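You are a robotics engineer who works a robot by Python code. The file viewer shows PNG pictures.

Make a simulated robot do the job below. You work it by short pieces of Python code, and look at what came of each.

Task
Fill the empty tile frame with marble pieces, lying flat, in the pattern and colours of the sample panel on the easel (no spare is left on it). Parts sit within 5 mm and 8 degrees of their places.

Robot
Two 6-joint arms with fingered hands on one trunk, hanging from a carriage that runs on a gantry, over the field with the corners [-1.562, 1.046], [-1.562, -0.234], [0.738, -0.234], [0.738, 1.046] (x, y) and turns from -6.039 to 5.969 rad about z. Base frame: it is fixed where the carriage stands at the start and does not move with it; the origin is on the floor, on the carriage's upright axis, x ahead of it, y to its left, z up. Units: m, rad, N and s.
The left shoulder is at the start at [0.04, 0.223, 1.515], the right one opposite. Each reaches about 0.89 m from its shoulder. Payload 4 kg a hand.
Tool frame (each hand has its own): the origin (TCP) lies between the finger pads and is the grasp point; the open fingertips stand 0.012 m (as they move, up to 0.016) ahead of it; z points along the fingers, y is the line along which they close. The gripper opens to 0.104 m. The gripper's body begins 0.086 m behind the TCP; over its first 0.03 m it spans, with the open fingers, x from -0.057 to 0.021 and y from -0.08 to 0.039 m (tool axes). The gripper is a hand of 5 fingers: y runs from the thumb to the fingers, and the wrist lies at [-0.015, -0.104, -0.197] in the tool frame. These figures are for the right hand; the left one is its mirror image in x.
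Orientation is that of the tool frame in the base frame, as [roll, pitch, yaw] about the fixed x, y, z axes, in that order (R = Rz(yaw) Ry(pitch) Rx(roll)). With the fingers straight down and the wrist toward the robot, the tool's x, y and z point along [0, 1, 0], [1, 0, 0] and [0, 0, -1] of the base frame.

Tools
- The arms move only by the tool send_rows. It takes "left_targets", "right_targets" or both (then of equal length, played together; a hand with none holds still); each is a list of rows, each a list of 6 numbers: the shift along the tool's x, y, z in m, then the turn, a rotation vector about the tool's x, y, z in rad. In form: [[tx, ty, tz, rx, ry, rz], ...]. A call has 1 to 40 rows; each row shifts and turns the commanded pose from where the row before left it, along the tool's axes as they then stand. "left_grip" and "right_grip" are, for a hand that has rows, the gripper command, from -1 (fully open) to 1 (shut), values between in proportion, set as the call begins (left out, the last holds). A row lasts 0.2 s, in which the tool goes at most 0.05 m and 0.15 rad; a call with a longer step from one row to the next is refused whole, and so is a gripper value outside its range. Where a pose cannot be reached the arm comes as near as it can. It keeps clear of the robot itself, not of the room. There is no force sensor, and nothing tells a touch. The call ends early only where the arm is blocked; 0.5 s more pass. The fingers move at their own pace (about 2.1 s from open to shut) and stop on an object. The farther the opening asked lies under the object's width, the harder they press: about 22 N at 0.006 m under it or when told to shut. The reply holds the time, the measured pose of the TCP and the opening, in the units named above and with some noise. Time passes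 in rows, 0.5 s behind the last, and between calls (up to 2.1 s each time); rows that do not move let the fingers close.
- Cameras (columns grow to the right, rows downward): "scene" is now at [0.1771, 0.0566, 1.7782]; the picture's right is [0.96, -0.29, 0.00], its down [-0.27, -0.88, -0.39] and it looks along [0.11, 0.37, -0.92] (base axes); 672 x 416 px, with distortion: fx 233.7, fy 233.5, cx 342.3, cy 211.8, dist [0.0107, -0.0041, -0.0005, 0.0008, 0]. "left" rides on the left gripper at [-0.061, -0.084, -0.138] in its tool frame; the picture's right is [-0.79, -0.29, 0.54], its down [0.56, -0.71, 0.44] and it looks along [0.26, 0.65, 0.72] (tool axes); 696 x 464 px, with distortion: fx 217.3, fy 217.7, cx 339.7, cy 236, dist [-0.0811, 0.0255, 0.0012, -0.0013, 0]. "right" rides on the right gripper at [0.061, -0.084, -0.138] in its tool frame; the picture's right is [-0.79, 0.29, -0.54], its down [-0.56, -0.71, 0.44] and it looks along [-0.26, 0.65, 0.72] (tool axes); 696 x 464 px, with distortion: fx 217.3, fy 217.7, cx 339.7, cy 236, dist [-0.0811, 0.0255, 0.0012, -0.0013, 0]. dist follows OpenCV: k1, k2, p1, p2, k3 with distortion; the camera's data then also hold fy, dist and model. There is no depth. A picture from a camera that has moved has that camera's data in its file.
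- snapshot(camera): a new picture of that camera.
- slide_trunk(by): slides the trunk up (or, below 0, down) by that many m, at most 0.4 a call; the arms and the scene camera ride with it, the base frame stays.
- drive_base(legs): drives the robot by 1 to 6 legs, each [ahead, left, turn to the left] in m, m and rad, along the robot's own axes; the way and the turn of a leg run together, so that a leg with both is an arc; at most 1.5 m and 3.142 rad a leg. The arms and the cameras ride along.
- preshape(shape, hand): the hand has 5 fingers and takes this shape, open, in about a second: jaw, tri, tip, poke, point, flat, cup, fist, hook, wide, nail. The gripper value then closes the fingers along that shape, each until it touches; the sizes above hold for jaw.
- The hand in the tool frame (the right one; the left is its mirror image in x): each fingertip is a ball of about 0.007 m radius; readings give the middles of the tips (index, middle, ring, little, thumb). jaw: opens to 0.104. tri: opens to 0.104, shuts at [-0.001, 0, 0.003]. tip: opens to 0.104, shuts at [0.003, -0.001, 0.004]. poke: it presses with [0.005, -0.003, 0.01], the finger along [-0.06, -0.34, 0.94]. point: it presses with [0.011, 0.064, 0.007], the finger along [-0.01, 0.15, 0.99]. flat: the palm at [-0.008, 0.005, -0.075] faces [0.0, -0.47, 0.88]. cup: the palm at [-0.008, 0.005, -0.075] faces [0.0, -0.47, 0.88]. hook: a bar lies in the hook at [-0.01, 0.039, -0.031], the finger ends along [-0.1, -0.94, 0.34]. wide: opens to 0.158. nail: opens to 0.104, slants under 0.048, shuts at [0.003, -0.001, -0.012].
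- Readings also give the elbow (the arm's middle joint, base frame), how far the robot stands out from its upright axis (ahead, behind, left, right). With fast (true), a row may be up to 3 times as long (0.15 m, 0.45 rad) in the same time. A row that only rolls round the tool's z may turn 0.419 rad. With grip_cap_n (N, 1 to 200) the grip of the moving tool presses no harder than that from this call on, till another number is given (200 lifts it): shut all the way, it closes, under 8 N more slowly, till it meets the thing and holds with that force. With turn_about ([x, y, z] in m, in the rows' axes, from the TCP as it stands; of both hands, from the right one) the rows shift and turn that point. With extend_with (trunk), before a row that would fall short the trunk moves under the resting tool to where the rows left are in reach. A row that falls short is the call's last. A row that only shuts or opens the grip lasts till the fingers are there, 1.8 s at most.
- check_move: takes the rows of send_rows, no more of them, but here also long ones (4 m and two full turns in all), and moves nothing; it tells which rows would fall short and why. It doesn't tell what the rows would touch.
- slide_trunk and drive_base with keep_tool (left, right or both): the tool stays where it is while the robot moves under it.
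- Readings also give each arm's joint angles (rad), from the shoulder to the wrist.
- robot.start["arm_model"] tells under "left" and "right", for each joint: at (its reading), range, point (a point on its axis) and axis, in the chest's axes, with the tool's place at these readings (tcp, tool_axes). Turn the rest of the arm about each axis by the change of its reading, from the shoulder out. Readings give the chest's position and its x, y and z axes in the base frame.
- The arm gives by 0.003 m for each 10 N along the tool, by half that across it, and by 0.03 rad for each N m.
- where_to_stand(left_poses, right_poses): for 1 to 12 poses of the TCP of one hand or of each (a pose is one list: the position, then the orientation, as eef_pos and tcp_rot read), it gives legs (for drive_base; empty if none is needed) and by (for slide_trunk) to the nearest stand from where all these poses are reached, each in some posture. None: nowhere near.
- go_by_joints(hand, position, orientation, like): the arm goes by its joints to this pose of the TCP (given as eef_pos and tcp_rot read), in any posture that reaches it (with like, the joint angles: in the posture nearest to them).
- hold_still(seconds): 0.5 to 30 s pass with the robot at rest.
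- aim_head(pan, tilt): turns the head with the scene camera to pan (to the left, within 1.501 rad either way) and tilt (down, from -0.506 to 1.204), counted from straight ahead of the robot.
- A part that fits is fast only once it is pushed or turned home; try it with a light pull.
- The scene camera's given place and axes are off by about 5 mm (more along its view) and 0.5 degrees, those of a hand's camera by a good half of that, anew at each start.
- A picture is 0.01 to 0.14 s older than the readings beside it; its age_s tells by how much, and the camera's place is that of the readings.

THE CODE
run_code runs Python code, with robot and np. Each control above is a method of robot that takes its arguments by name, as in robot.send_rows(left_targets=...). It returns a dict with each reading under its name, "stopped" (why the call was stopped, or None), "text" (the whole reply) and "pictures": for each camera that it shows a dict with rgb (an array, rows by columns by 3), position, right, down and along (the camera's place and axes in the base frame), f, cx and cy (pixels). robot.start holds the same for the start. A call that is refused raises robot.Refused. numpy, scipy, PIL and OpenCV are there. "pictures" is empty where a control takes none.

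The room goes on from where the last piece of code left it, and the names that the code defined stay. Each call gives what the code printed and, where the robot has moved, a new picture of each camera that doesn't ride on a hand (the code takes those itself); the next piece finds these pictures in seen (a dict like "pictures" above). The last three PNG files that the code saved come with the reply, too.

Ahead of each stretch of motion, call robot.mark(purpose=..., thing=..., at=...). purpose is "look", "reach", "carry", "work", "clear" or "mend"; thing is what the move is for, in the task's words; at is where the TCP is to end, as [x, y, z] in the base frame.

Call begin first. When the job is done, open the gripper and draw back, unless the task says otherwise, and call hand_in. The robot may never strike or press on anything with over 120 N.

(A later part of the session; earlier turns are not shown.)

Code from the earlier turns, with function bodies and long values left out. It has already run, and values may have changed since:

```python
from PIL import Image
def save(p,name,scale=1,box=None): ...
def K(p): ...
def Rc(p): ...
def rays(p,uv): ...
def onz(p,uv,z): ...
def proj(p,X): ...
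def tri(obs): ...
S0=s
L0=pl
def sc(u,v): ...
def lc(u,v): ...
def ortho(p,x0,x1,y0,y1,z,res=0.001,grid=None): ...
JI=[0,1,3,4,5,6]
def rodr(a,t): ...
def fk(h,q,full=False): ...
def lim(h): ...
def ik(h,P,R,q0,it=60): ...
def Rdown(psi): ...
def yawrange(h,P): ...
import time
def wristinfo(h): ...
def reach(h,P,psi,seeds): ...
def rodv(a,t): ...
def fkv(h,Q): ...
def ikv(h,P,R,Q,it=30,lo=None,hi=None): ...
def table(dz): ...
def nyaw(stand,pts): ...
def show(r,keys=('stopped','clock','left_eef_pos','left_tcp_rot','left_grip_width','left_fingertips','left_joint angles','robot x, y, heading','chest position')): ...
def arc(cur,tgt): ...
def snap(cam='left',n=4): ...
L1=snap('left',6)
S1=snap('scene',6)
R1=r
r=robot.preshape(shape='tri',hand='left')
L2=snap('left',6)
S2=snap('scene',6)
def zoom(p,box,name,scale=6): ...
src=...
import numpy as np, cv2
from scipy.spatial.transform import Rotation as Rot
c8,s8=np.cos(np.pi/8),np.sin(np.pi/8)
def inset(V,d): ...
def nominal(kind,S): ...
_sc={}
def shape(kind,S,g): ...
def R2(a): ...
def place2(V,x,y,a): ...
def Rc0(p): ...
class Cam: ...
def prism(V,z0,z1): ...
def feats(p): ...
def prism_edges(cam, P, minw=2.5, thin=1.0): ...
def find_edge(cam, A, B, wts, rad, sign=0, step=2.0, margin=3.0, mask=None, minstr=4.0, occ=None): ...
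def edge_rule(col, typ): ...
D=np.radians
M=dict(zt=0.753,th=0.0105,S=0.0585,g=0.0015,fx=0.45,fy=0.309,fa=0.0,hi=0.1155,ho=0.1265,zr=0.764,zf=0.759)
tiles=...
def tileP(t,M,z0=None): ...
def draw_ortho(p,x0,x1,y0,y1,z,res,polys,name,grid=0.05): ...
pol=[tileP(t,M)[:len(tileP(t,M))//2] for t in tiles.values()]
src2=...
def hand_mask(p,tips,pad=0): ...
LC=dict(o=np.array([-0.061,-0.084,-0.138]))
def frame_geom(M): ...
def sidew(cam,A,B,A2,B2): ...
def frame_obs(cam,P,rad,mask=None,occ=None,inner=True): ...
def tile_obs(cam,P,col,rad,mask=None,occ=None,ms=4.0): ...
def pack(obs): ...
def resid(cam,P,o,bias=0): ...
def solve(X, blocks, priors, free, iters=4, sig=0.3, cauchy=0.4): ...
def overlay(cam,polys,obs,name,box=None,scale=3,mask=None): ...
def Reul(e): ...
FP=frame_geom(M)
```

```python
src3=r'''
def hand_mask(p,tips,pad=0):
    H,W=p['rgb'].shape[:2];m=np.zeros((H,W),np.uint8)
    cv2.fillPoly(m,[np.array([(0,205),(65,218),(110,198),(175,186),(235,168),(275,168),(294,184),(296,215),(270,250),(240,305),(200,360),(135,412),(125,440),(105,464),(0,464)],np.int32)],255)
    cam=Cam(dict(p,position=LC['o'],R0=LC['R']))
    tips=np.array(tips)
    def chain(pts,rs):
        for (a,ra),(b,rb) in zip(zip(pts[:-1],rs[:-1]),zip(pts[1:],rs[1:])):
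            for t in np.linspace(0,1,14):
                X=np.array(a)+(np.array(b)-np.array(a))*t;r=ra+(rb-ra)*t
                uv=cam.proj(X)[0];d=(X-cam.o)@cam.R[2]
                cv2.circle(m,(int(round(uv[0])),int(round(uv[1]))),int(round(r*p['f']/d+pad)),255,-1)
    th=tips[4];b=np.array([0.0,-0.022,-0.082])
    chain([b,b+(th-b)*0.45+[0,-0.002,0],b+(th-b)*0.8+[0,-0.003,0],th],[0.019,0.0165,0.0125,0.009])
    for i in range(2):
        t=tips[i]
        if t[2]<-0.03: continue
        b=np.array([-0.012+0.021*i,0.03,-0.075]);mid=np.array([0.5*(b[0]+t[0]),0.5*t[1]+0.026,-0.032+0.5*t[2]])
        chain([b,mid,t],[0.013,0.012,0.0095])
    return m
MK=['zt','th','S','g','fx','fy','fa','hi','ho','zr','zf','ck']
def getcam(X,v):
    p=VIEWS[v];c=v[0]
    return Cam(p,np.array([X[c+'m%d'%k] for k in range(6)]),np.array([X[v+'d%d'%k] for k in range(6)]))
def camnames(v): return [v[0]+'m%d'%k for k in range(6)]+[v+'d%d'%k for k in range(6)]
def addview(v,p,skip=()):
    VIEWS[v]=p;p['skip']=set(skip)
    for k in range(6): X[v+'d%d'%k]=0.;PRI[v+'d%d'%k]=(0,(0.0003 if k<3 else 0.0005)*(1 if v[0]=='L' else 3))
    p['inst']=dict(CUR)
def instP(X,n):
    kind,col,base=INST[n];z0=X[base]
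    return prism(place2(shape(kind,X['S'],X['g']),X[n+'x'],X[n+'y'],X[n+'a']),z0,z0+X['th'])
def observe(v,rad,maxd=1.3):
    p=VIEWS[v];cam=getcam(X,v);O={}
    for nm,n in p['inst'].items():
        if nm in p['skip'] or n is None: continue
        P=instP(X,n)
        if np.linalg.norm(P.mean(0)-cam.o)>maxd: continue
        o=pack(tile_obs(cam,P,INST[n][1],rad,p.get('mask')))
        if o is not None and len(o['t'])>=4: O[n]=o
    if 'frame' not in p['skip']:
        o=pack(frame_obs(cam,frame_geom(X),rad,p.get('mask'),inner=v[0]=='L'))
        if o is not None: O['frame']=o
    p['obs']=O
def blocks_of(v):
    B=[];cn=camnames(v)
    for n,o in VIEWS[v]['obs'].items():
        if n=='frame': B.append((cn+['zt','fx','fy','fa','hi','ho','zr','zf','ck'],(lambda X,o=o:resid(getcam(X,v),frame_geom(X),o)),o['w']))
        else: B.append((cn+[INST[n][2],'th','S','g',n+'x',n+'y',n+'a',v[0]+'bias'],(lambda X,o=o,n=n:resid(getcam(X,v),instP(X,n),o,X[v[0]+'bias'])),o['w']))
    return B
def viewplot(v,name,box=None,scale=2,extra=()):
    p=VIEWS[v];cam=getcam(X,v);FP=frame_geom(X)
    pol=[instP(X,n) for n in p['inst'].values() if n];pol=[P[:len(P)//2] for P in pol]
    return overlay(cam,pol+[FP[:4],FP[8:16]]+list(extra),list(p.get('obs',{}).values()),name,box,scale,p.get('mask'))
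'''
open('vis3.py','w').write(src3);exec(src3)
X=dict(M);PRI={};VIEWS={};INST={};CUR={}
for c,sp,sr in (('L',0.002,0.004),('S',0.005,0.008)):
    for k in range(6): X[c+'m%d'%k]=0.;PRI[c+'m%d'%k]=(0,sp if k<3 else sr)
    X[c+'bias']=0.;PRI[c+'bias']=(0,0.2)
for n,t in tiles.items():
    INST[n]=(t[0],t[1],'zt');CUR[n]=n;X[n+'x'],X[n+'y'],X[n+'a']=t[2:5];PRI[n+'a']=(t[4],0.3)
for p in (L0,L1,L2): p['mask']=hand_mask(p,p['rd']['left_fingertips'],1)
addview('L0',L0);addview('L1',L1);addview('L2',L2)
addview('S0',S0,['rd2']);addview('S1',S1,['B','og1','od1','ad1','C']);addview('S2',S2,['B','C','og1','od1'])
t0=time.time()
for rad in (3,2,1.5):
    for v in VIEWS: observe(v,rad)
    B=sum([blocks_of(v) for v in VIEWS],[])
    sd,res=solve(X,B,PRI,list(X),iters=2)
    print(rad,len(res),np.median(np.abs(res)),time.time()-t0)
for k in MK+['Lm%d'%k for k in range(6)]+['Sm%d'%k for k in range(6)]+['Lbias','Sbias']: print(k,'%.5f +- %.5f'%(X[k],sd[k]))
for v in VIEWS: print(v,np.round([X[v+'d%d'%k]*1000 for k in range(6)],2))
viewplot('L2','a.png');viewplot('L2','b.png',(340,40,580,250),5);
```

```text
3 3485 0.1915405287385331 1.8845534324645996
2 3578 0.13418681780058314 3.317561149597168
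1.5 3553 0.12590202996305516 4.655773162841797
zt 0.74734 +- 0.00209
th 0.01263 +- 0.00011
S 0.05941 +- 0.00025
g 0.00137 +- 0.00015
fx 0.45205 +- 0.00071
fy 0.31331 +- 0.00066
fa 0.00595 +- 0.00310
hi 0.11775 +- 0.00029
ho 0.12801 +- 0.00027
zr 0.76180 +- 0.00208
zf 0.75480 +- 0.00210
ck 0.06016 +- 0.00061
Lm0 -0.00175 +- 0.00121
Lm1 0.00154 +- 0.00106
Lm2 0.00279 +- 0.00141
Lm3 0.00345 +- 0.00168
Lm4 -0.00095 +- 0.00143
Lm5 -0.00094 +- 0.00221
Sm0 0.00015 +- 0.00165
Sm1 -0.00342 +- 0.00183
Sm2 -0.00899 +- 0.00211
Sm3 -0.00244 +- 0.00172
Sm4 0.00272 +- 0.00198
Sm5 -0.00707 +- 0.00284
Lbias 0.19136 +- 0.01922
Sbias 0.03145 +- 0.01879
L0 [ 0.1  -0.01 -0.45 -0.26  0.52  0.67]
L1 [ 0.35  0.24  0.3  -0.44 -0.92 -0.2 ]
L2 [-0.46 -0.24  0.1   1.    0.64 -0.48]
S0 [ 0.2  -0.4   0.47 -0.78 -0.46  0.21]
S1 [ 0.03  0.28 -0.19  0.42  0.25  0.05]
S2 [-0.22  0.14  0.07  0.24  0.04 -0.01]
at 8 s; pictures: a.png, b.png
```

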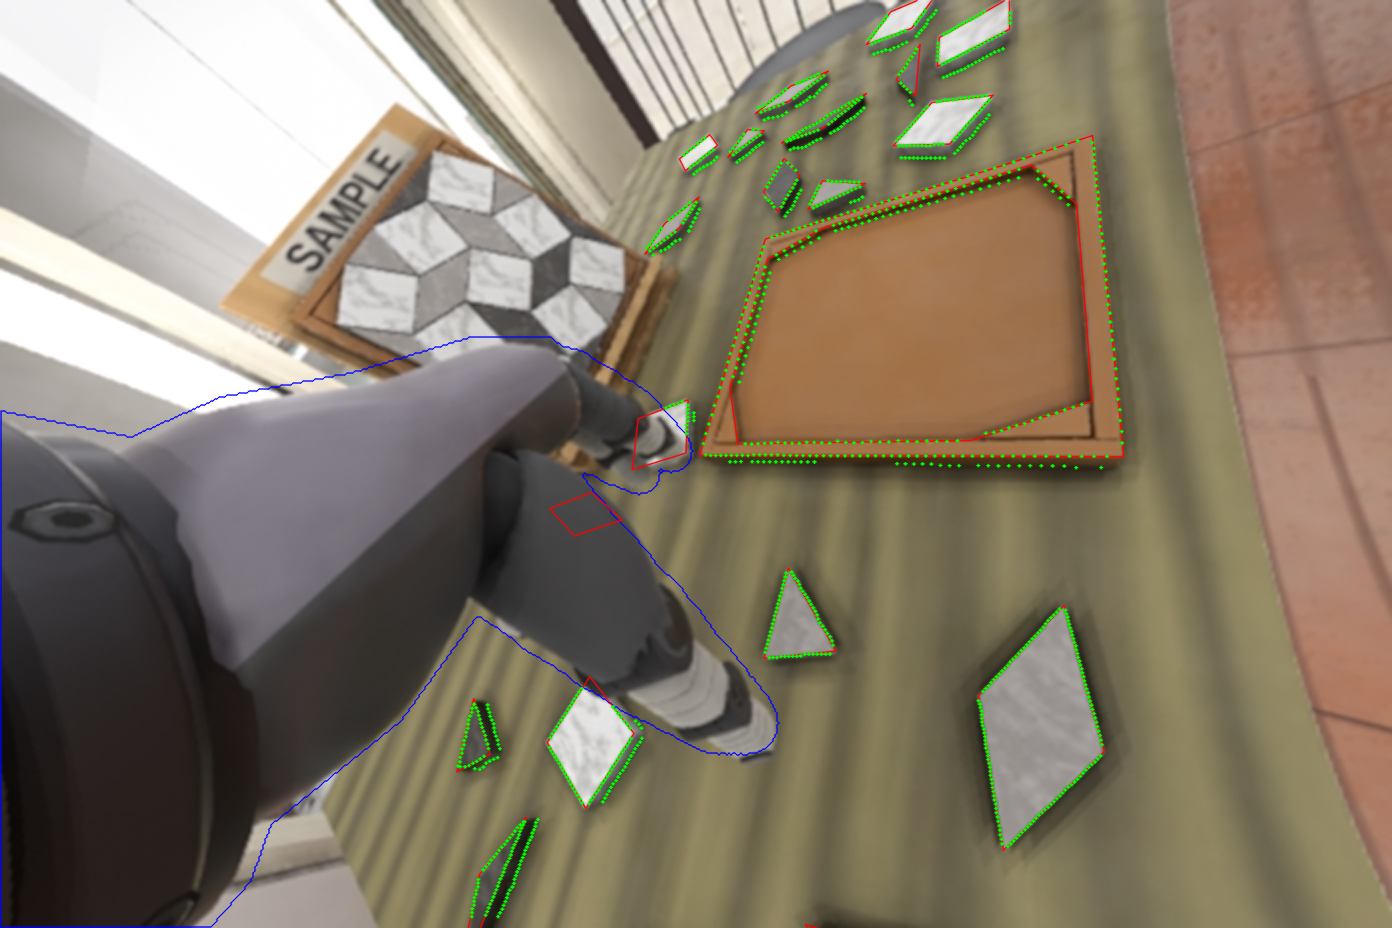

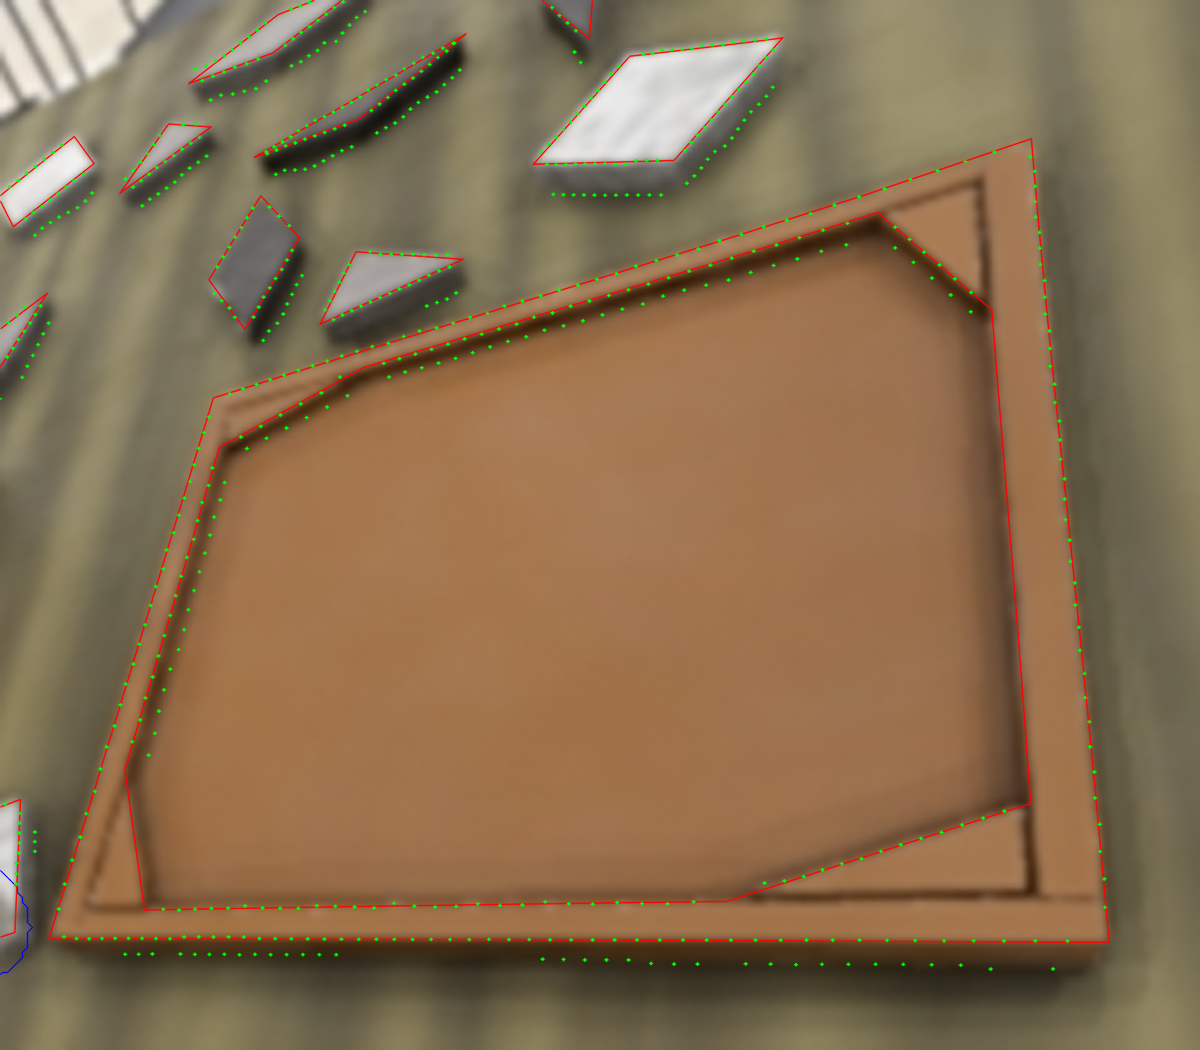

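```python
src4=r'''
def wrap(a,per=2*np.pi): return (a+per/2)%per-per/2
def toolpose(p):
    R=Rc0(p).T@LC['R'];return np.array(p['position'])-R@LC['o'],R
def psi_of(R): return np.arctan2(R[1,1]-R[0,0],R[0,1]+R[1,0])
ST={}
LOG=[]
def upd(r,n=1):
    rd={k:v for k,v in r.items() if k not in('pictures','text')};p=snap('left',n);p['rd']=rd
    p['mask']=hand_mask(p,rd['left_fingertips'],1)
    P,R=toolpose(p);ST.update(rd=rd,p=p,P=P,R=R,psi=psi_of(R),q=np.array(rd['left_joint angles'])[JI])
    LOG.append((P,R,rd,np.array(p['position']),Rc0(p)))
    if r.get('stopped'): print('STOPPED',r['stopped'],r['text'][:600])
    return p
def status():
    R=ST['R'];rd=ST['rd']
    print('t',rd['clock'],'P',np.round(ST['P'],4),'psi %.2f'%np.degrees(ST['psi']),'tilt',np.round(R[:2,2]*1000,1),'eef-cam',np.round((np.array(rd['left_eef_pos'])-ST['P'])*1000,1),'w',rd['left_grip_width'])
    t=np.array(rd['left_fingertips']);print('  tips',t[[0,1,4]].tolist(),'q',ST['q'])
def ss(x): x=np.clip(x,0,1);return x*x*(3-2*x)
def trap(x,a=0.25):
    x=np.clip(x,0,1);v=1/(1-a)
    return np.where(x<a,v*x*x/(2*a),np.where(x>1-a,1-v*(1-x)**2/(2*a),v*(x-a/2)))
def path(P0,psi0,P1,psi1,zc=None,up=0.0,down=0.0,vh=0.044,vz=0.012,nmin=2):
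    # rise to zc, travel, sink; up/down: heights to gain before / keep until the travel
    P0=np.array(P0,float);P1=np.array(P1,float);d=np.linalg.norm((P1-P0)[:2]);dp=psi1-psi0
    if zc is None:
        n=int(max(nmin,np.ceil(max(np.linalg.norm(P1-P0)/vh,abs(dp)/0.143,abs(P1[2]-P0[2])/vz)/0.75)))
        h=trap(np.arange(1,n+1)/n);return P0+h[:,None]*(P1-P0),psi0+h*dp
    n2=max(3,max(d/vh,abs(dp)/0.143)/0.75)
    a,b=zc-P0[2],zc-P1[2];n1=max(2,1.5*abs(a)/(vz*1.5));n3=max(2,1.5*abs(b)/(vz*1.5))
    xs_=np.linspace(0,1,101)
    t1=n1*xs_[np.searchsorted(ss(xs_),min(0.999,up/max(a,1e-6)))] if up>0 else 0
    t1=max(0,t1-0.3)
    lead=n3*xs_[np.searchsorted(ss(xs_),min(0.999,max(0,1-down/max(b,1e-6))))] if down>0 else n3
    t2=max(t1+n2-lead-0.3,0);T=max(t2+n3,t1+n2,n1);n=int(np.ceil(T));t=np.arange(1,n+1)*T/n
    h=trap((t-t1)/n2);P=P0+h[:,None]*(P1-P0);P[:,2]=P0[2]+a*ss(t/n1)-b*ss((t-t2)/n3)
    return P,psi0+h*dp
def to_rows(Ps,psis,level=True):
    P,R=ST['P'].copy(),ST['R'].copy();rows=[];n=len(Ps)
    e=Rot.from_matrix(R@Rdown(ST['psi']).T).as_rotvec()
    for k,(Pn,ps) in enumerate(zip(Ps,psis)):
        Rn=Rot.from_rotvec(e*(max(0,1-(k+1)/min(n,4)) if level else 1)).as_matrix()@Rdown(ps)
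        rows.append(np.r_[R.T@(Pn-P),Rot.from_matrix(R.T@Rn).as_rotvec()].tolist());P,R=Pn,Rn
    return rows
def chest(stand=None):
    if stand is not None:
        x,y,hd,z=stand;return np.array([x,y,z]),Rot.from_euler('z',hd).as_matrix()
    rd=ST['rd'];return np.array(rd['chest position']),np.array(rd['chest axes']).T
def simulate(Ps,psis,q=None,stand=None):
    c,Rch=chest(stand);q=ST['q'].copy() if q is None else q.copy();lo,hi=lim('left');mm=9;ms=9;tr=0;mx=0
    for P,ps in zip(Ps,psis):
        qn,e,sv=ik('left',Rch.T@(P-c),Rch.T@Rdown(ps),q,25)
        if e>1e-3: return None
        mx=max(mx,np.abs(qn-q).max());tr+=np.abs(qn-q).sum();q=qn
        mm=min(mm,np.minimum(q-lo,hi-q).min());ms=min(ms,sv)
    return dict(q=q,margin=mm,sv=ms,travel=tr,step=mx)
def gval(w): return float(np.clip(1-w/0.052,-1,1))
def send(rows,w=None,cap=None,n=1):
    kw={}
    if w is not None: kw['left_grip']=gval(w)
    if cap is not None: kw['grip_cap_n']=cap
    while len(rows)>40:
        r=robot.send_rows(left_targets=rows[:40],**kw);rows=rows[40:];kw={}
        if r['stopped']: return upd(r,n)
    r=robot.send_rows(left_targets=rows,**kw);ST['text']=r['text'];return upd(r,n)
def go(P1,psi1,w=None,cap=None,n=1,level=True,check=True,**kw):
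    Ps,psis=path(ST['P'],ST['psi'],P1,psi1,**kw)
    if check:
        sm=simulate(Ps,psis);assert sm is not None,'no ik'
    p=send(to_rows(Ps,psis,level),w,cap,n)
    print('go: rows',len(Ps),'err mm',np.round((ST['P']-P1)*1000,2),'deg %.2f'%np.degrees(wrap(ST['psi']-psi1)),'tilt',np.round(ST['R'][:2,2]*1000,1),'w',ST['rd']['left_grip_width'])
    return p
'''
open('mot.py','w').write(src4);exec(src4)
upd(r);status()
for n in tiles: print(n,np.round([X[n+'x'],X[n+'y'],np.degrees(X[n+'a'])],4))
P1=np.array([X['Ax'],X['Ay'],0.75+0.05]);psi1=X['Aa']
Ps,psis=path(ST['P'],ST['psi'],P1,psi1,vz=0.03)
print(simulate(Ps,psis));print(robot.check_move(left_targets=to_rows(Ps,psis))['text'])
```

```text
t 7.5 P [0.2142 0.3311 0.8831] psi 40.37 tilt [ 1.3 -1.1] eef-cam [-1.6  1.1  0.8] w 0.104
  tips [[-0.0108, 0.0576, 0.0033], [0.0096, 0.0591, 0.0032], [-0.0004, -0.0597, 0.0019]] q [-0.799  1.016  2.143  0.176 -0.646  0.871]
A [ 0.3457  0.4934 17.3641]
B [  0.1      0.4618 -19.934 ]
C [-1.1000e-03  3.4570e-01  9.1321e+00]
D [-1.96000e-02  2.30100e-01  2.04053e+01]
E [  0.6769   0.2846 -31.9524]
F [0.8106 0.2649 1.8002]
G [ 0.9214  0.2318 31.7608]
H [  0.9331   0.3413 -23.4677]
I [ 0.8556  0.6235 31.0308]
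rg1 [  0.1956   0.2172 -10.1198]
rg2 [  0.6787   0.6074 -35.6637]
rg3 [ 0.8936  0.4779 97.2361]
rd1 [7.46000e-02 2.44900e-01 8.43393e+01]
rd2 [ 0.2617  0.5558 89.3573]
rd3 [0.676  0.4453 7.7888]
ag1 [ 0.2117  0.3337 19.9648]
ag2 [   0.6271    0.3799 -100.8169]
ag3 [  0.8216   0.5287 140.1187]
ad1 [ 0.0501  0.585  39.7679]
od1 [-1.63000e-02  5.05600e-01  8.46128e+01]
od2 [  0.7742   0.4126 194.7139]
od3 [ 0.7942  0.3187 91.9423]
og1 [-7.25000e-02  3.44500e-01  1.60515e+02]
{'q': array([ 0.25892285,  0.50762927,  1.2184565 ,  0.88732112, -0.99144845,
       -0.69758597]), 'margin': np.float64(0.3921665577773492), 'sv': np.float64(0.04673403705229839), 'travel': np.float64(5.116192620476853), 'step': np.float64(0.32327137495774166)}
every row is in reach
left fingertips at the last pose, as now bent (base frame): [[0.404, 0.5, 0.798], [0.399, 0.521, 0.797], [0.331, 0.516, 0.851], [0.322, 0.53, 0.857], [0.289, 0.476, 0.799]]
at 8 s; pictures: scene
```

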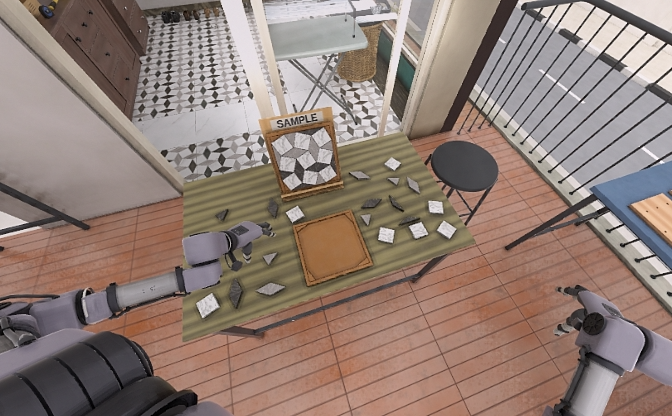

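```python
P1=np.array([X['Ax'],X['Ay'],0.79])
robot.mark(purpose='reach',thing='white square marble piece',at=[X['Ax'],X['Ay'],0.766])
p=go(P1,X['Aa'],w=0.074,vz=0.03,n=5);status()
addview('L3',p);observe('L3',3)
viewplot('L3','a.png');
```

```text
go: rows 7 err mm [-0.62  0.32 -0.71] deg -0.10 tilt [-0.4  3.8] w 0.0736
t 9.4 P [0.3451 0.4937 0.7893] psi 17.27 tilt [-0.4  3.8] eef-cam [-0.1 -1.5  0.8] w 0.0736
  tips [[-0.0094, 0.0427, 0.0039], [0.0099, 0.0441, 0.0038], [0.0007, -0.0445, 0.0027]] q [ 0.264  0.499  1.19   0.892 -0.977 -0.723]
at 10 s; pictures: scene, a.png
```

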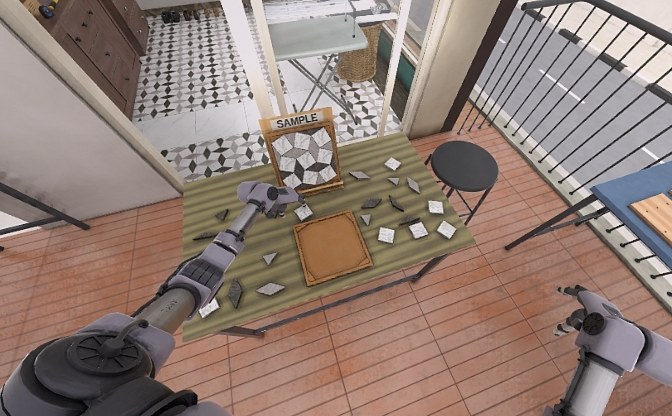

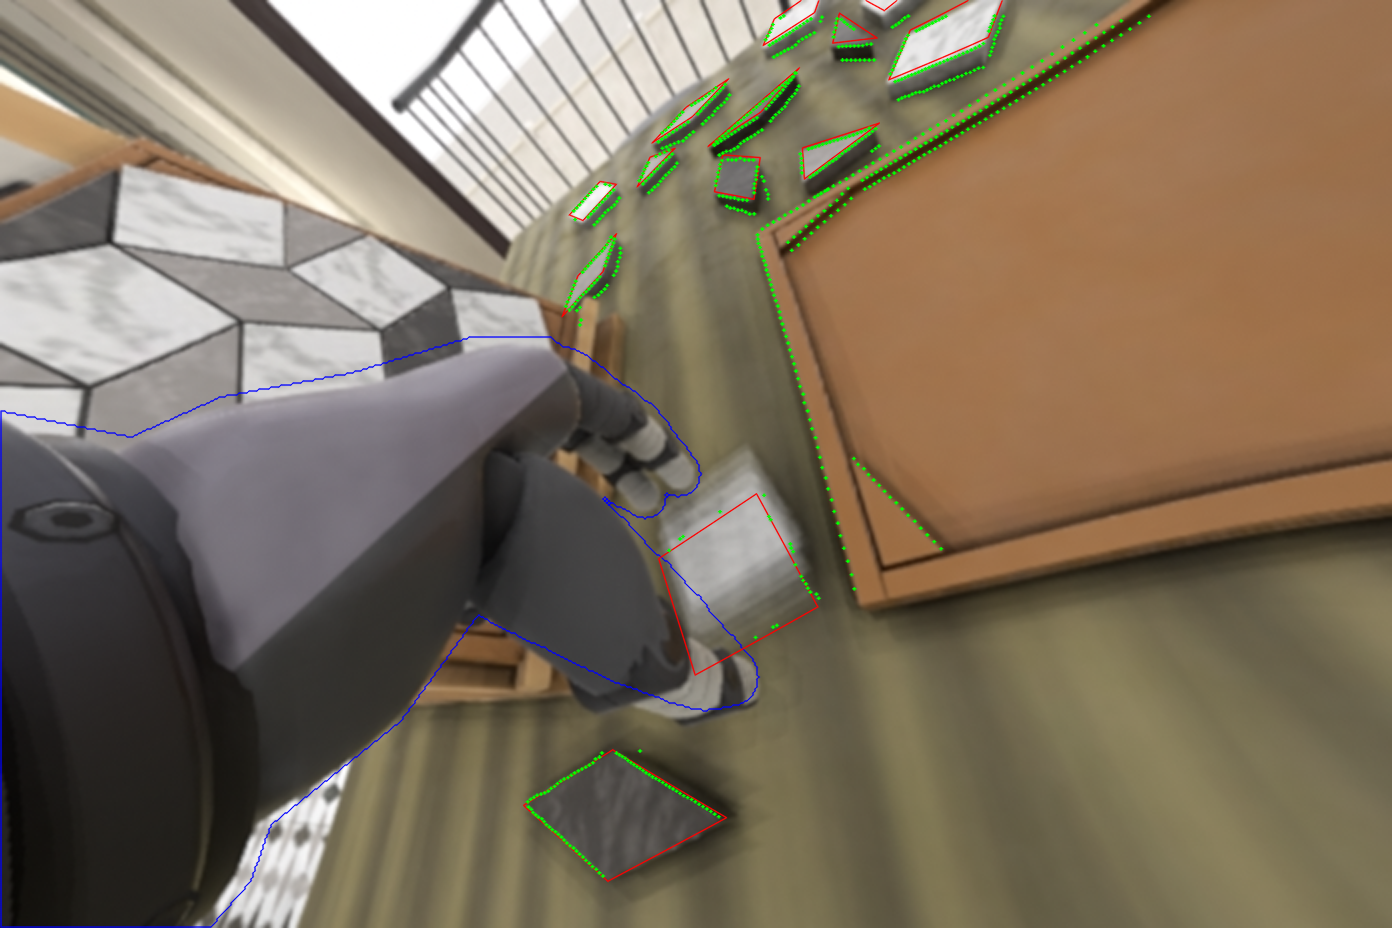

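```python
pa=snap('left',1);zoom(pa,(280,180,460,400),'a.png',5)
sa=snap('scene',3);save(ortho(sa,0.15,0.65,0.15,0.65,0.76,0.0006,0.05),'b.png')
print(pa['age_s'],pa['position'],ST['text'])
```

```text
0.077 [0.2832 0.4076 0.9284] clock: 9.4
left_eef_pos: [0.345, 0.4922, 0.7901]
left_tcp_rot: [-3.139, 0.0, 1.871]
left_grip_width: 0.0736
left_shape: tri
left_fingertips: [[-0.0094, 0.0427, 0.0039], [0.0099, 0.0441, 0.0038], [0.0253, -0.0065, -0.055], [0.0419, -0.0099, -0.0618], [0.0007, -0.0445, 0.0027]]
left_joint angles: [0.264, 0.499, 0.0, 1.19, 0.892, -0.977, -0.723]
left_elbow: [0.1046, 0.1964, 1.061]
right_eef_pos: [0.9673, -0.1363, 0.9473]
right_tcp_rot: [3.141, 0.003, 2.273]
right_grip_width: 0.1037
right_shape: jaw
right_fingertips: [[0.0113, 0.0577, 0.003], [-0.0101, 0.0599, 0.0037], [-0.0304, 0.0598, 0.0], [-0.0546, 0.0552, -0.0181], [0.0, -0.0594, 0.0021]]
right_joint angles: [0.394, 0.407, 0.0, 1.522, 0.412, -1.274, -0.021]
right_elbow: [0.6149, -0.3508, 1.0661]
left joints allow a turn about the tool's z of: [0.698, -2.443]
trunk travel left (down, up): [-0.518, 0.282]
robot x, y, heading: [0.243, -0.1981, 0.701]
stands out: [0.668, 0.094, 0.564, 0.487]
chest position: [0.2403, -0.1964, 1.3469]
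chest axes: [[0.763, 0.6464, -0.0001], [-0.6464, 0.763, -0.0001], [0.0, 0.0001, 1.0]]
head pan, tilt: [0.55, 1.051]
at 10 s; pictures: a.png, b.png
```

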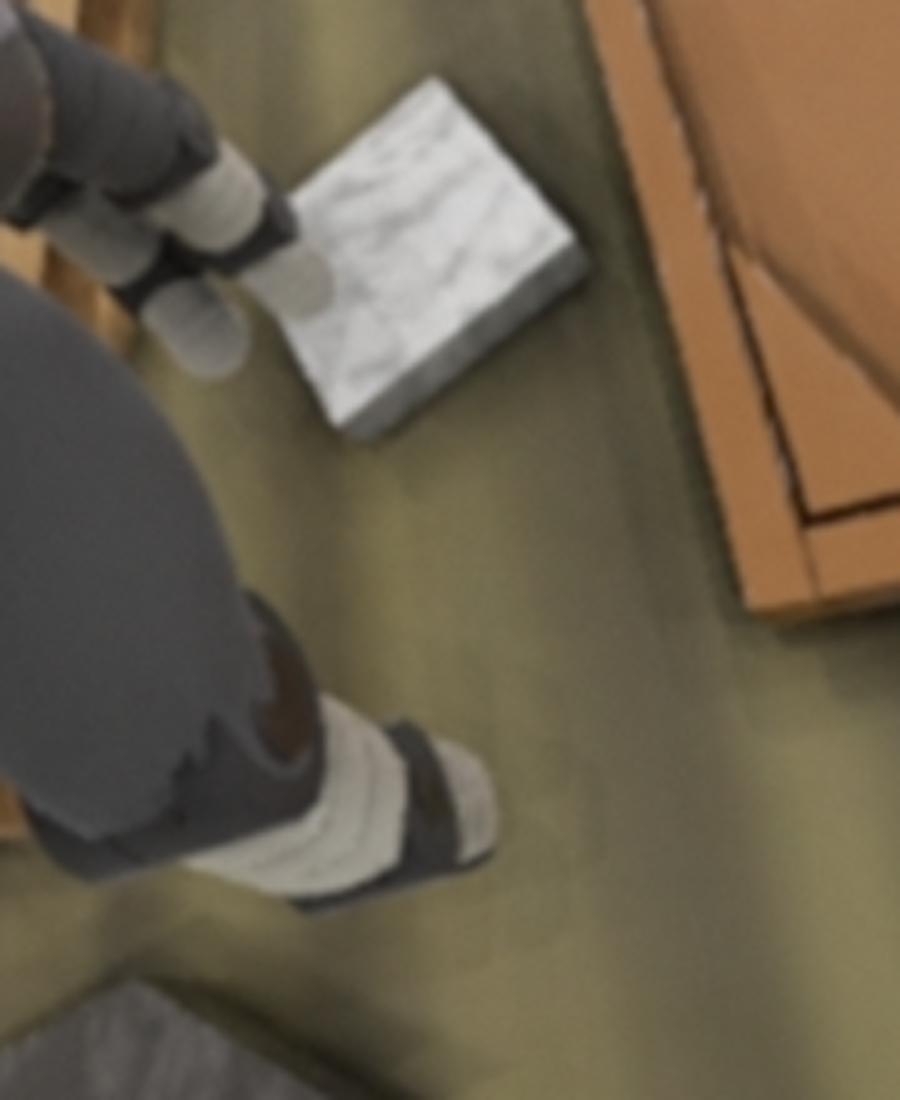

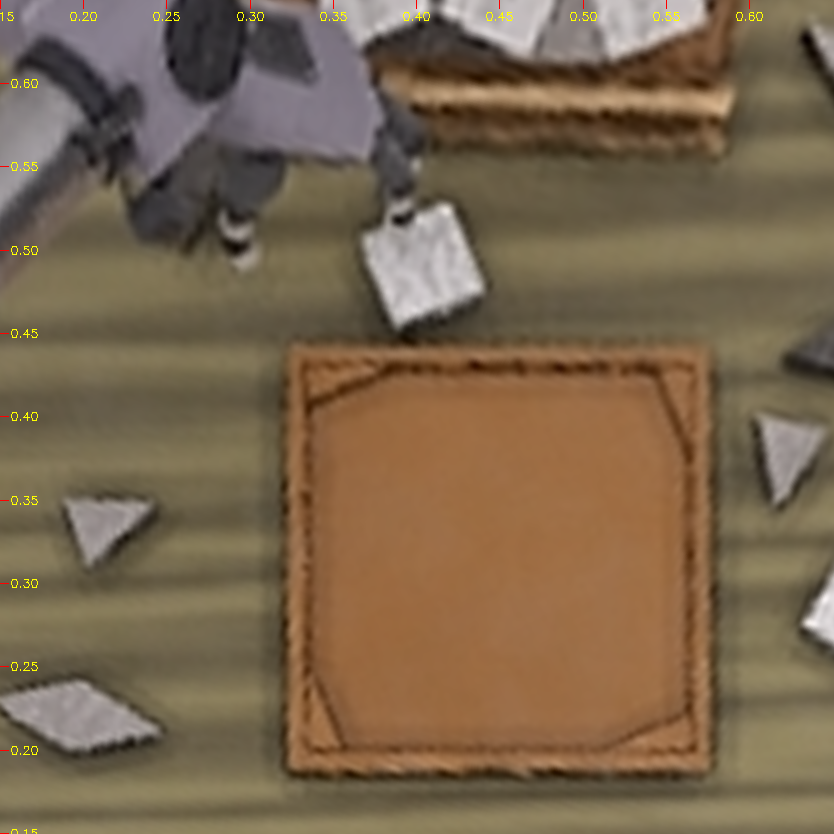

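```python
pb=snap('left',1);print(np.abs(pb['f32']/pb['f32'].mean()-pa['f32']/pa['f32'].mean())[190:270,330:400].mean())
p=snap('left',5);p['rd']=ST['rd'];p['mask']=hand_mask(p,p['rd']['left_fingertips'],1);ST['p']=p
CNT={}
def newinst(nm,x,y,a,base='zt'):
    CNT[nm]=CNT.get(nm,0)+1;n='%s_%d'%(nm,CNT[nm]);INST[n]=(INST[nm][0],INST[nm][1],base);CUR[nm]=n
    X[n+'x'],X[n+'y'],X[n+'a']=x,y,a;PRI[n+'a']=(a,0.3);return n
c=getcam(X,'L3');q=onz(c.d(),[(280+435/5,180+78/5),(280+576/5,180+236/5),(280+338/5,180+427/5)],0.76);print(q)
cen=(q[0]+q[2])/2;e=q[1]-q[2]
newinst('A',cen[0],cen[1],wrap(np.arctan2(e[1],e[0]),np.pi/2))
addview('L3',p)
def BA(rads=(2,1.5),views=None,fixed=(),iters=2,verbose=True,reobs=None):
    global sd
    views=views or list(VIEWS)
    for rad in rads:
        for v in (views if reobs is None else reobs): observe(v,rad)
        B=sum([blocks_of(v) for v in views],[])
        free=sorted(set(a for b in B for a in b[0])-set(fixed))
        sd,res=solve(X,B,PRI,free,iters=iters)
    if verbose:
        print('res',len(res),np.median(np.abs(res)))
        print(' '.join('%s %.2f(%.2f)'%(k,X[k]*1000,sd.get(k,0)*1000) for k in MK+['Lm%d'%k for k in range(6)]+['Lbias']))
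        for v in views[-8:]: print(v,np.round([X[v+'d%d'%k]*1000 for k in range(6)],2))
BA((3,2,1.5))
n=CUR['A'];print(X[n+'x'],X[n+'y'],np.degrees(X[n+'a']))
viewplot('L3','a.png');
```

```text
0.008906244
[[0.44690516 0.47732156 0.76      ]
 [0.39531939 0.4547862  0.76      ]
 [0.37268871 0.50749163 0.76      ]]
res 4431 0.12725040818564348
zt 747.91(1.93) th 12.47(0.08) S 59.33(0.20) g 1.45(0.13) fx 452.15(0.63) fy 312.53(0.56) fa 1.11(2.28) hi 117.76(0.21) ho 127.93(0.17) zr 762.14(1.93) zf 755.63(1.94) ck 60.65(0.46) Lm0 -2.40(1.18) Lm1 1.79(1.01) Lm2 2.95(1.41) Lm3 6.41(1.20) Lm4 0.92(1.03) Lm5 1.93(1.66) Lbias 212.14(15.87)
L0 [ 0.16 -0.25 -0.5  -0.45  0.47  0.7 ]
L1 [ 0.32  0.15  0.23 -0.56 -0.89 -0.28]
L2 [-0.35 -0.33  0.14  0.93  0.82 -0.51]
S0 [ 0.29 -0.13  0.05 -0.34 -0.31  0.16]
S1 [-0.04  0.15 -0.    0.18  0.22 -0.  ]
S2 [-0.32 -0.06  0.26  0.03 -0.1  -0.1 ]
L3 [-0.12  0.43  0.1   0.26 -0.17  0.01]
0.41282549718786155 0.4917269648092962 22.708183049988524
at 10 s; pictures: a.png
```

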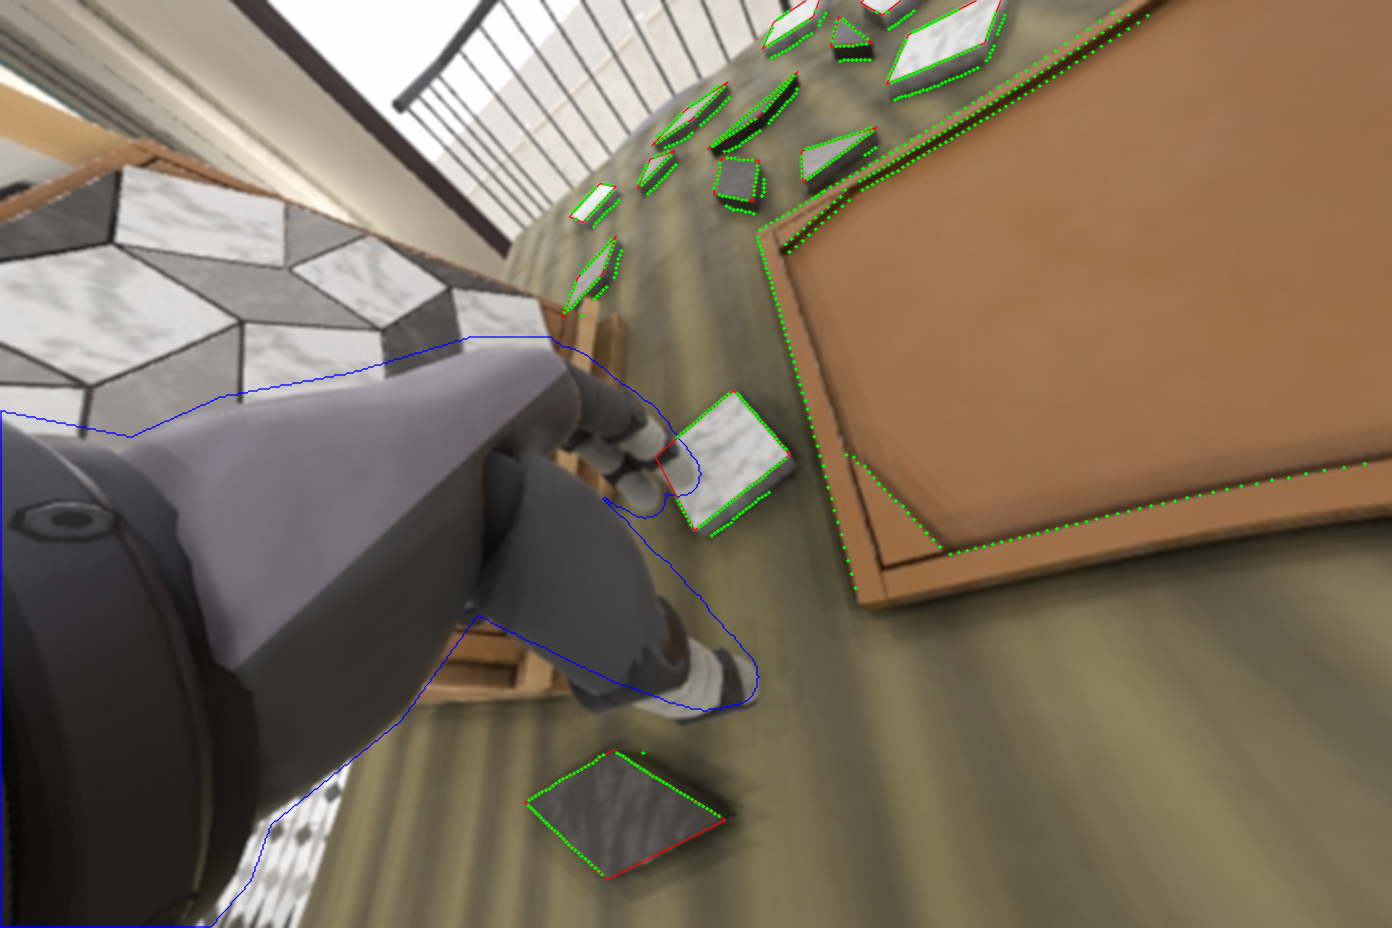

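```python
src3=src3.replace("chain([b,b+(th-b)*0.45+[0,-0.002,0],b+(th-b)*0.8+[0,-0.003,0],th],[0.019,0.0165,0.0125,0.009])",
 "k=np.clip((th[1]+0.06)/0.016,0,1.3);chain([b,b+(th-b)*0.45+[0,-0.002-0.004*k,0],b+(th-b)*0.8+[0,-0.004-0.002*k,0],th],[0.019,0.0175,0.0125,0.0095])")
exec(src3)
n=CUR['A'];P1=np.array([X[n+'x'],X[n+'y'],0.7585])
robot.mark(purpose='reach',thing='white square marble piece',at=P1.tolist())
p=go(P1,X[n+'a'],zc=0.789,down=0.024,vz=0.008,n=5);status()
addview('L4',p);observe('L4',3)
viewplot('L4','a.png');
```

```text
go: rows 6 err mm [2.87 0.16 8.09] deg -0.23 tilt [23.3  4.4] w 0.0718
t 11.5 P [0.4157 0.4919 0.7666] psi 22.48 tilt [23.3  4.4] eef-cam [0.  1.3 0.6] w 0.0718
  tips [[-0.0095, 0.0426, 0.0036], [0.0108, 0.0411, 0.0033], [0.0007, -0.0445, 0.0027]] q [ 0.424  0.34   0.96   0.731 -0.855 -0.691]
at 11 s; pictures: scene, a.png
```

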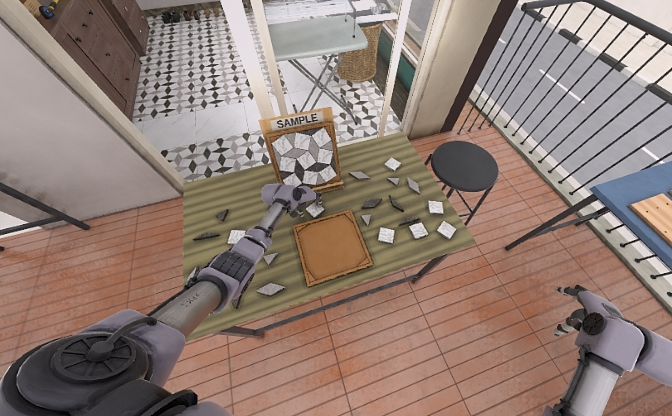

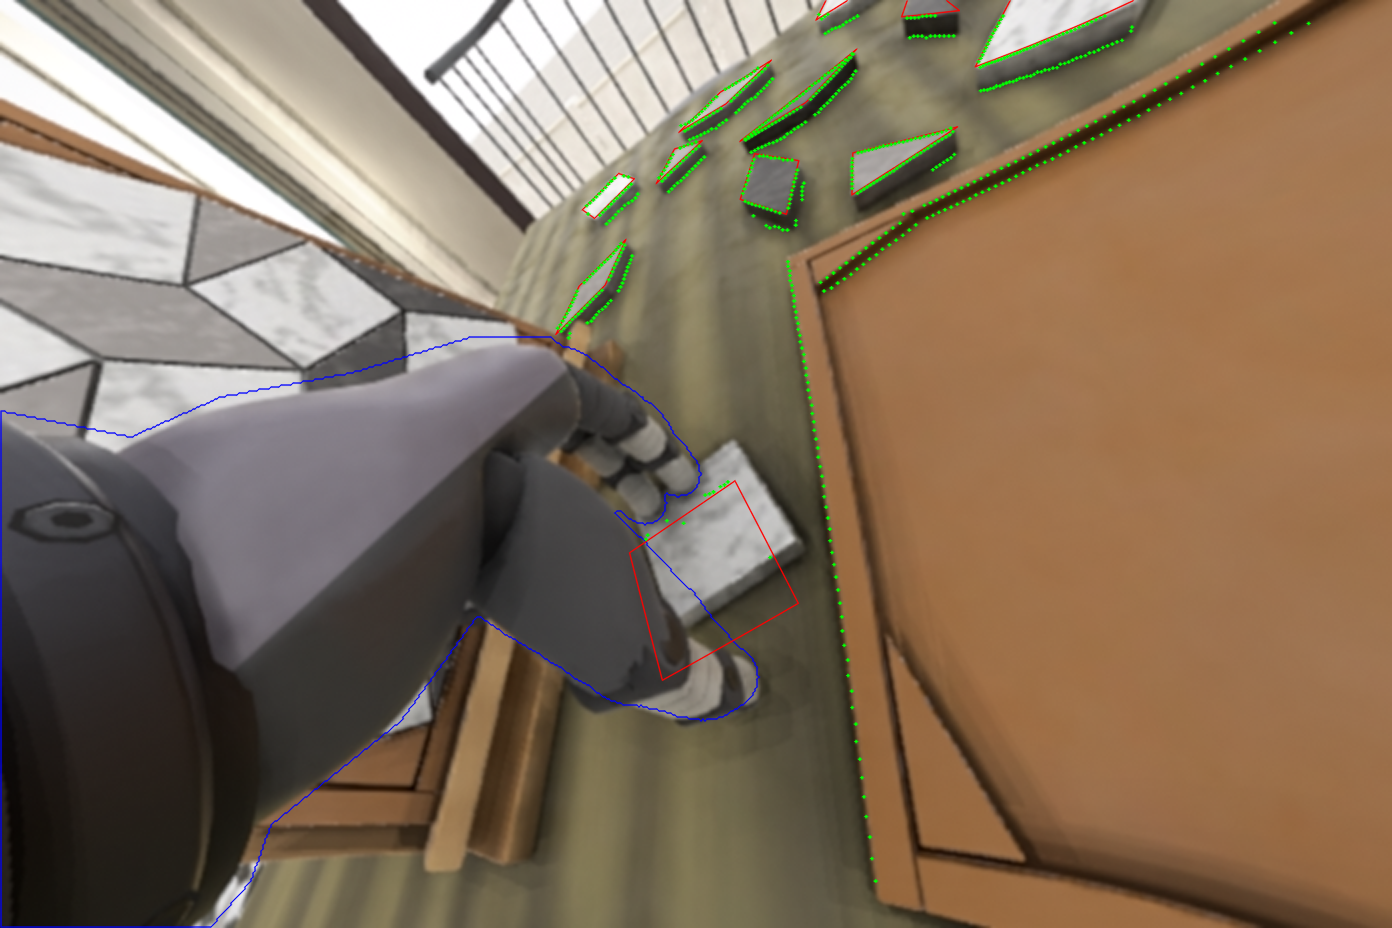

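```python
Ps,psis=path(LOG[-2][0],psi_of(LOG[-2][1]),P1,X[n+'a'],zc=0.789,down=0.024,vz=0.008);print(np.round(Ps,4))
c=getcam(X,'L4');q=onz(c.d(),[(734/2,441/2),(801/2,544/2)],0.7603);print(q)
e=q[0]-q[1];a=np.arctan2(e[1],e[0]);cen=(q[0]+q[1])/2+0.029*np.array([-np.sin(a),np.cos(a),0])
newinst('A',cen[0],cen[1],a);VIEWS['L4']['inst']=dict(CUR)
BA((3,2,1.5),reobs=['L4'])
n=CUR['A'];print(X[n+'x'],X[n+'y'],np.degrees(X[n+'a']))
viewplot('L4','a.png',(280,180,460,400),5);print(ST['text'])
sa=snap('scene',3);save(ortho(sa,0.15,0.65,0.15,0.65,0.76,0.0006,0.05),'b.png')
```

```text
[[0.3607 0.4933 0.7892]
 [0.3877 0.4925 0.7887]
 [0.4108 0.4918 0.7826]
 [0.4128 0.4917 0.7724]
 [0.4128 0.4917 0.7628]
 [0.4128 0.4917 0.7585]]
[[0.47046391 0.47575114 0.7603    ]
 [0.41739428 0.45067839 0.7603    ]]
res 5243 0.13021364486337839
zt 747.61(1.90) th 12.31(0.06) S 59.29(0.18) g 1.41(0.12) fx 452.14(0.61) fy 312.54(0.55) fa 0.89(1.73) hi 117.74(0.18) ho 127.96(0.14) zr 761.73(1.90) zf 755.06(1.90) ck 60.44(0.41) Lm0 -2.47(1.13) Lm1 1.95(1.00) Lm2 3.14(1.39) Lm3 6.81(0.91) Lm4 1.05(0.78) Lm5 2.26(1.27) Lbias 215.32(14.05)
L0 [ 0.07 -0.25 -0.54 -0.46  0.57  0.76]
L1 [ 0.28  0.09  0.2  -0.62 -0.81 -0.21]
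L2 [-0.39 -0.37  0.    0.85  0.91 -0.43]
S0 [ 0.26 -0.1   0.02 -0.26 -0.24  0.17]
S1 [-0.05  0.13  0.05  0.15  0.18 -0.01]
S2 [-0.3  -0.07  0.24 -0.02 -0.13 -0.13]
L3 [-0.08  0.37 -0.13  0.27 -0.09  0.22]
L4 [ 0.13  0.16  0.42  0.12 -0.38 -0.42]
0.4344334843404719 0.4913138375145945 24.783369768362704
clock: 11.5
left_eef_pos: [0.4157, 0.4932, 0.7672]
left_tcp_rot: [3.119, 0.005, 1.962]
left_grip_width: 0.0718
left_shape: tri
left_fingertips: [[-0.0095, 0.0426, 0.0036], [0.0108, 0.0411, 0.0033], [0.0253, -0.0065, -0.055], [0.0419, -0.0099, -0.0618], [0.0007, -0.0445, 0.0027]]
left_joint angles: [0.424, 0.34, 0.0, 0.96, 0.731, -0.855, -0.691]
left_elbow: [0.1745, 0.1913, 1.0661]
right_eef_pos: [0.9684, -0.1366, 0.9462]
right_tcp_rot: [3.141, 0.001, 2.273]
right_grip_width: 0.1037
right_shape: jaw
right_fingertips: [[0.0113, 0.0577, 0.003], [-0.0101, 0.0599, 0.0037], [-0.0304, 0.0598, 0.0], [-0.0546, 0.0552, -0.0181], [0.0, -0.0594, 0.0021]]
right_joint angles: [0.393, 0.407, 0.0, 1.52, 0.412, -1.272, -0.021]
right_elbow: [0.6149, -0.3508, 1.0661]
left joints allow a turn about the tool's z of: [0.349, -1.745]
trunk travel left (down, up): [-0.518, 0.282]
robot x, y, heading: [0.243, -0.1981, 0.701]
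stands out: [0.668, 0.094, 0.513, 0.487]
chest position: [0.2403, -0.1959, 1.3471]
chest axes: [[0.763, 0.6464, 0.0002], [-0.6464, 0.763, 0.0003], [0.0001, -0.0004, 1.0]]
head pan, tilt: [0.55, 1.051]
at 11 s; pictures: a.png, b.png
```

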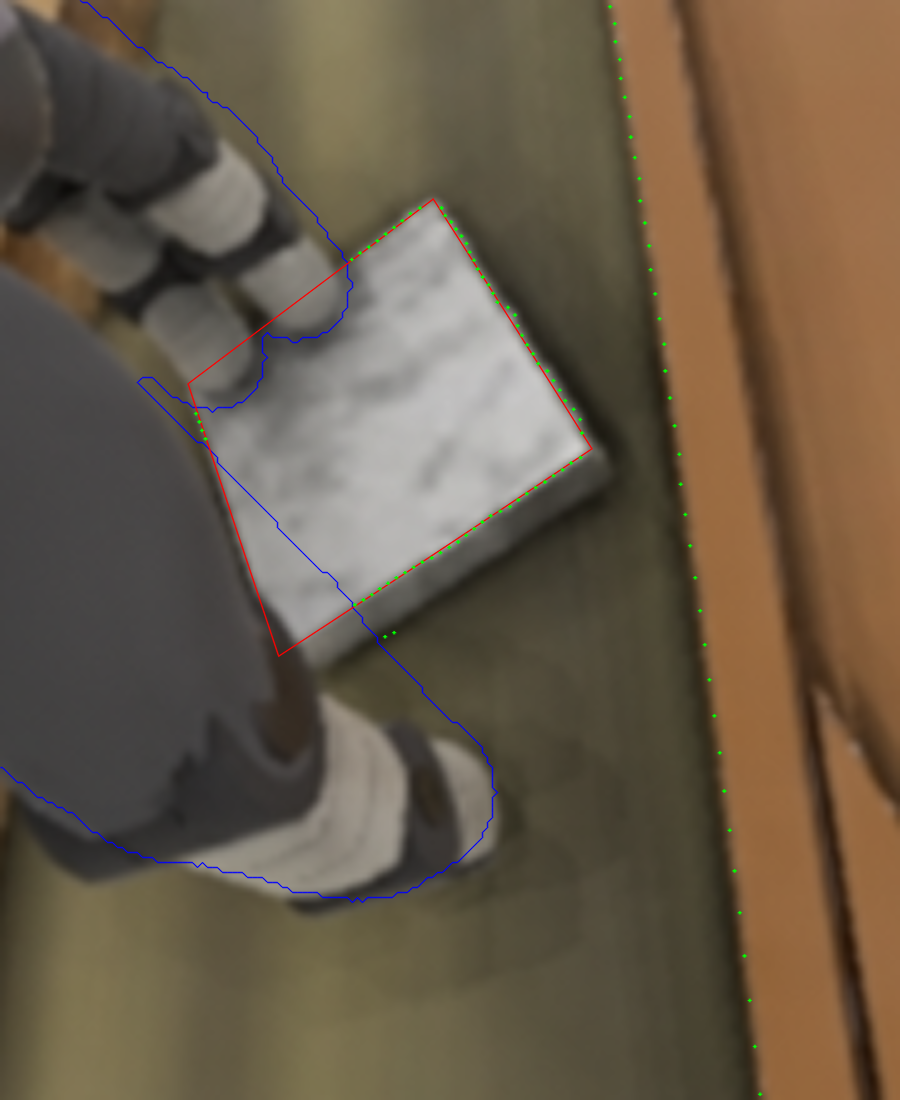

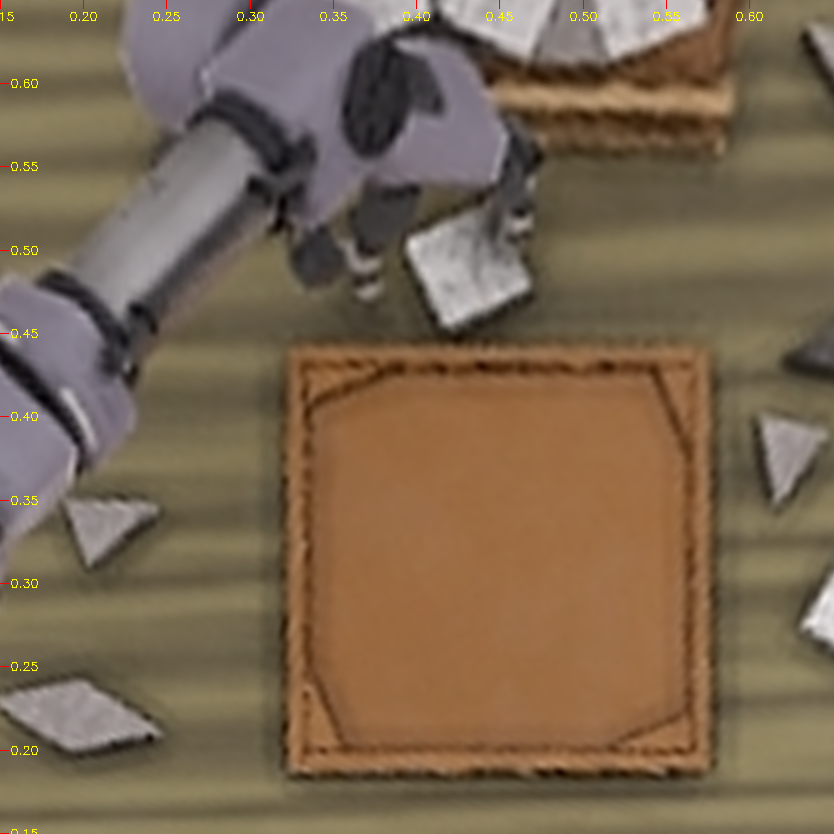

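```python
tips=np.array(ST['rd']['left_fingertips']);print('ball bottoms',(ST['P']+tips@ST['R'].T)[[0,1,4]]-[0,0,0.007],'model top',X['zt']+X['th'])
ST['P']=P1.copy();ST['psi']=psi_of(ST['R']);ST['R']=Rdown(ST['psi'])
P1=np.array([X[n+'x'],X[n+'y'],0.780])
robot.mark(purpose='mend',thing='white square marble piece',at=P1.tolist())
p=go(P1,X[n+'a'],zc=0.782,up=0.019,vz=0.008,n=5);status()
addview('L5',p);observe('L5',3)
viewplot('L5','a.png',(280,180,460,400),5);
```

```text
ball bottoms [[0.45876374 0.49940555 0.75703074]
 [0.44961146 0.51758901 0.75719755]
 [0.37438383 0.47553262 0.75585829]] model top 0.7599167648806984
go: rows 5 err mm [0.95 1.03 0.76] deg 0.37 tilt [ 3.5 -3.5] w 0.0745
t 13.0 P [0.4354 0.4923 0.7808] psi 25.16 tilt [ 3.5 -3.5] eef-cam [-1.4 -0.2  1.9] w 0.0745
  tips [[-0.0107, 0.0441, 0.0039], [0.0092, 0.044, 0.004], [0.0004, -0.0462, 0.0033]] q [ 0.447  0.304  0.988  0.609 -0.885 -0.565]
at 13 s; pictures: scene, a.png
```

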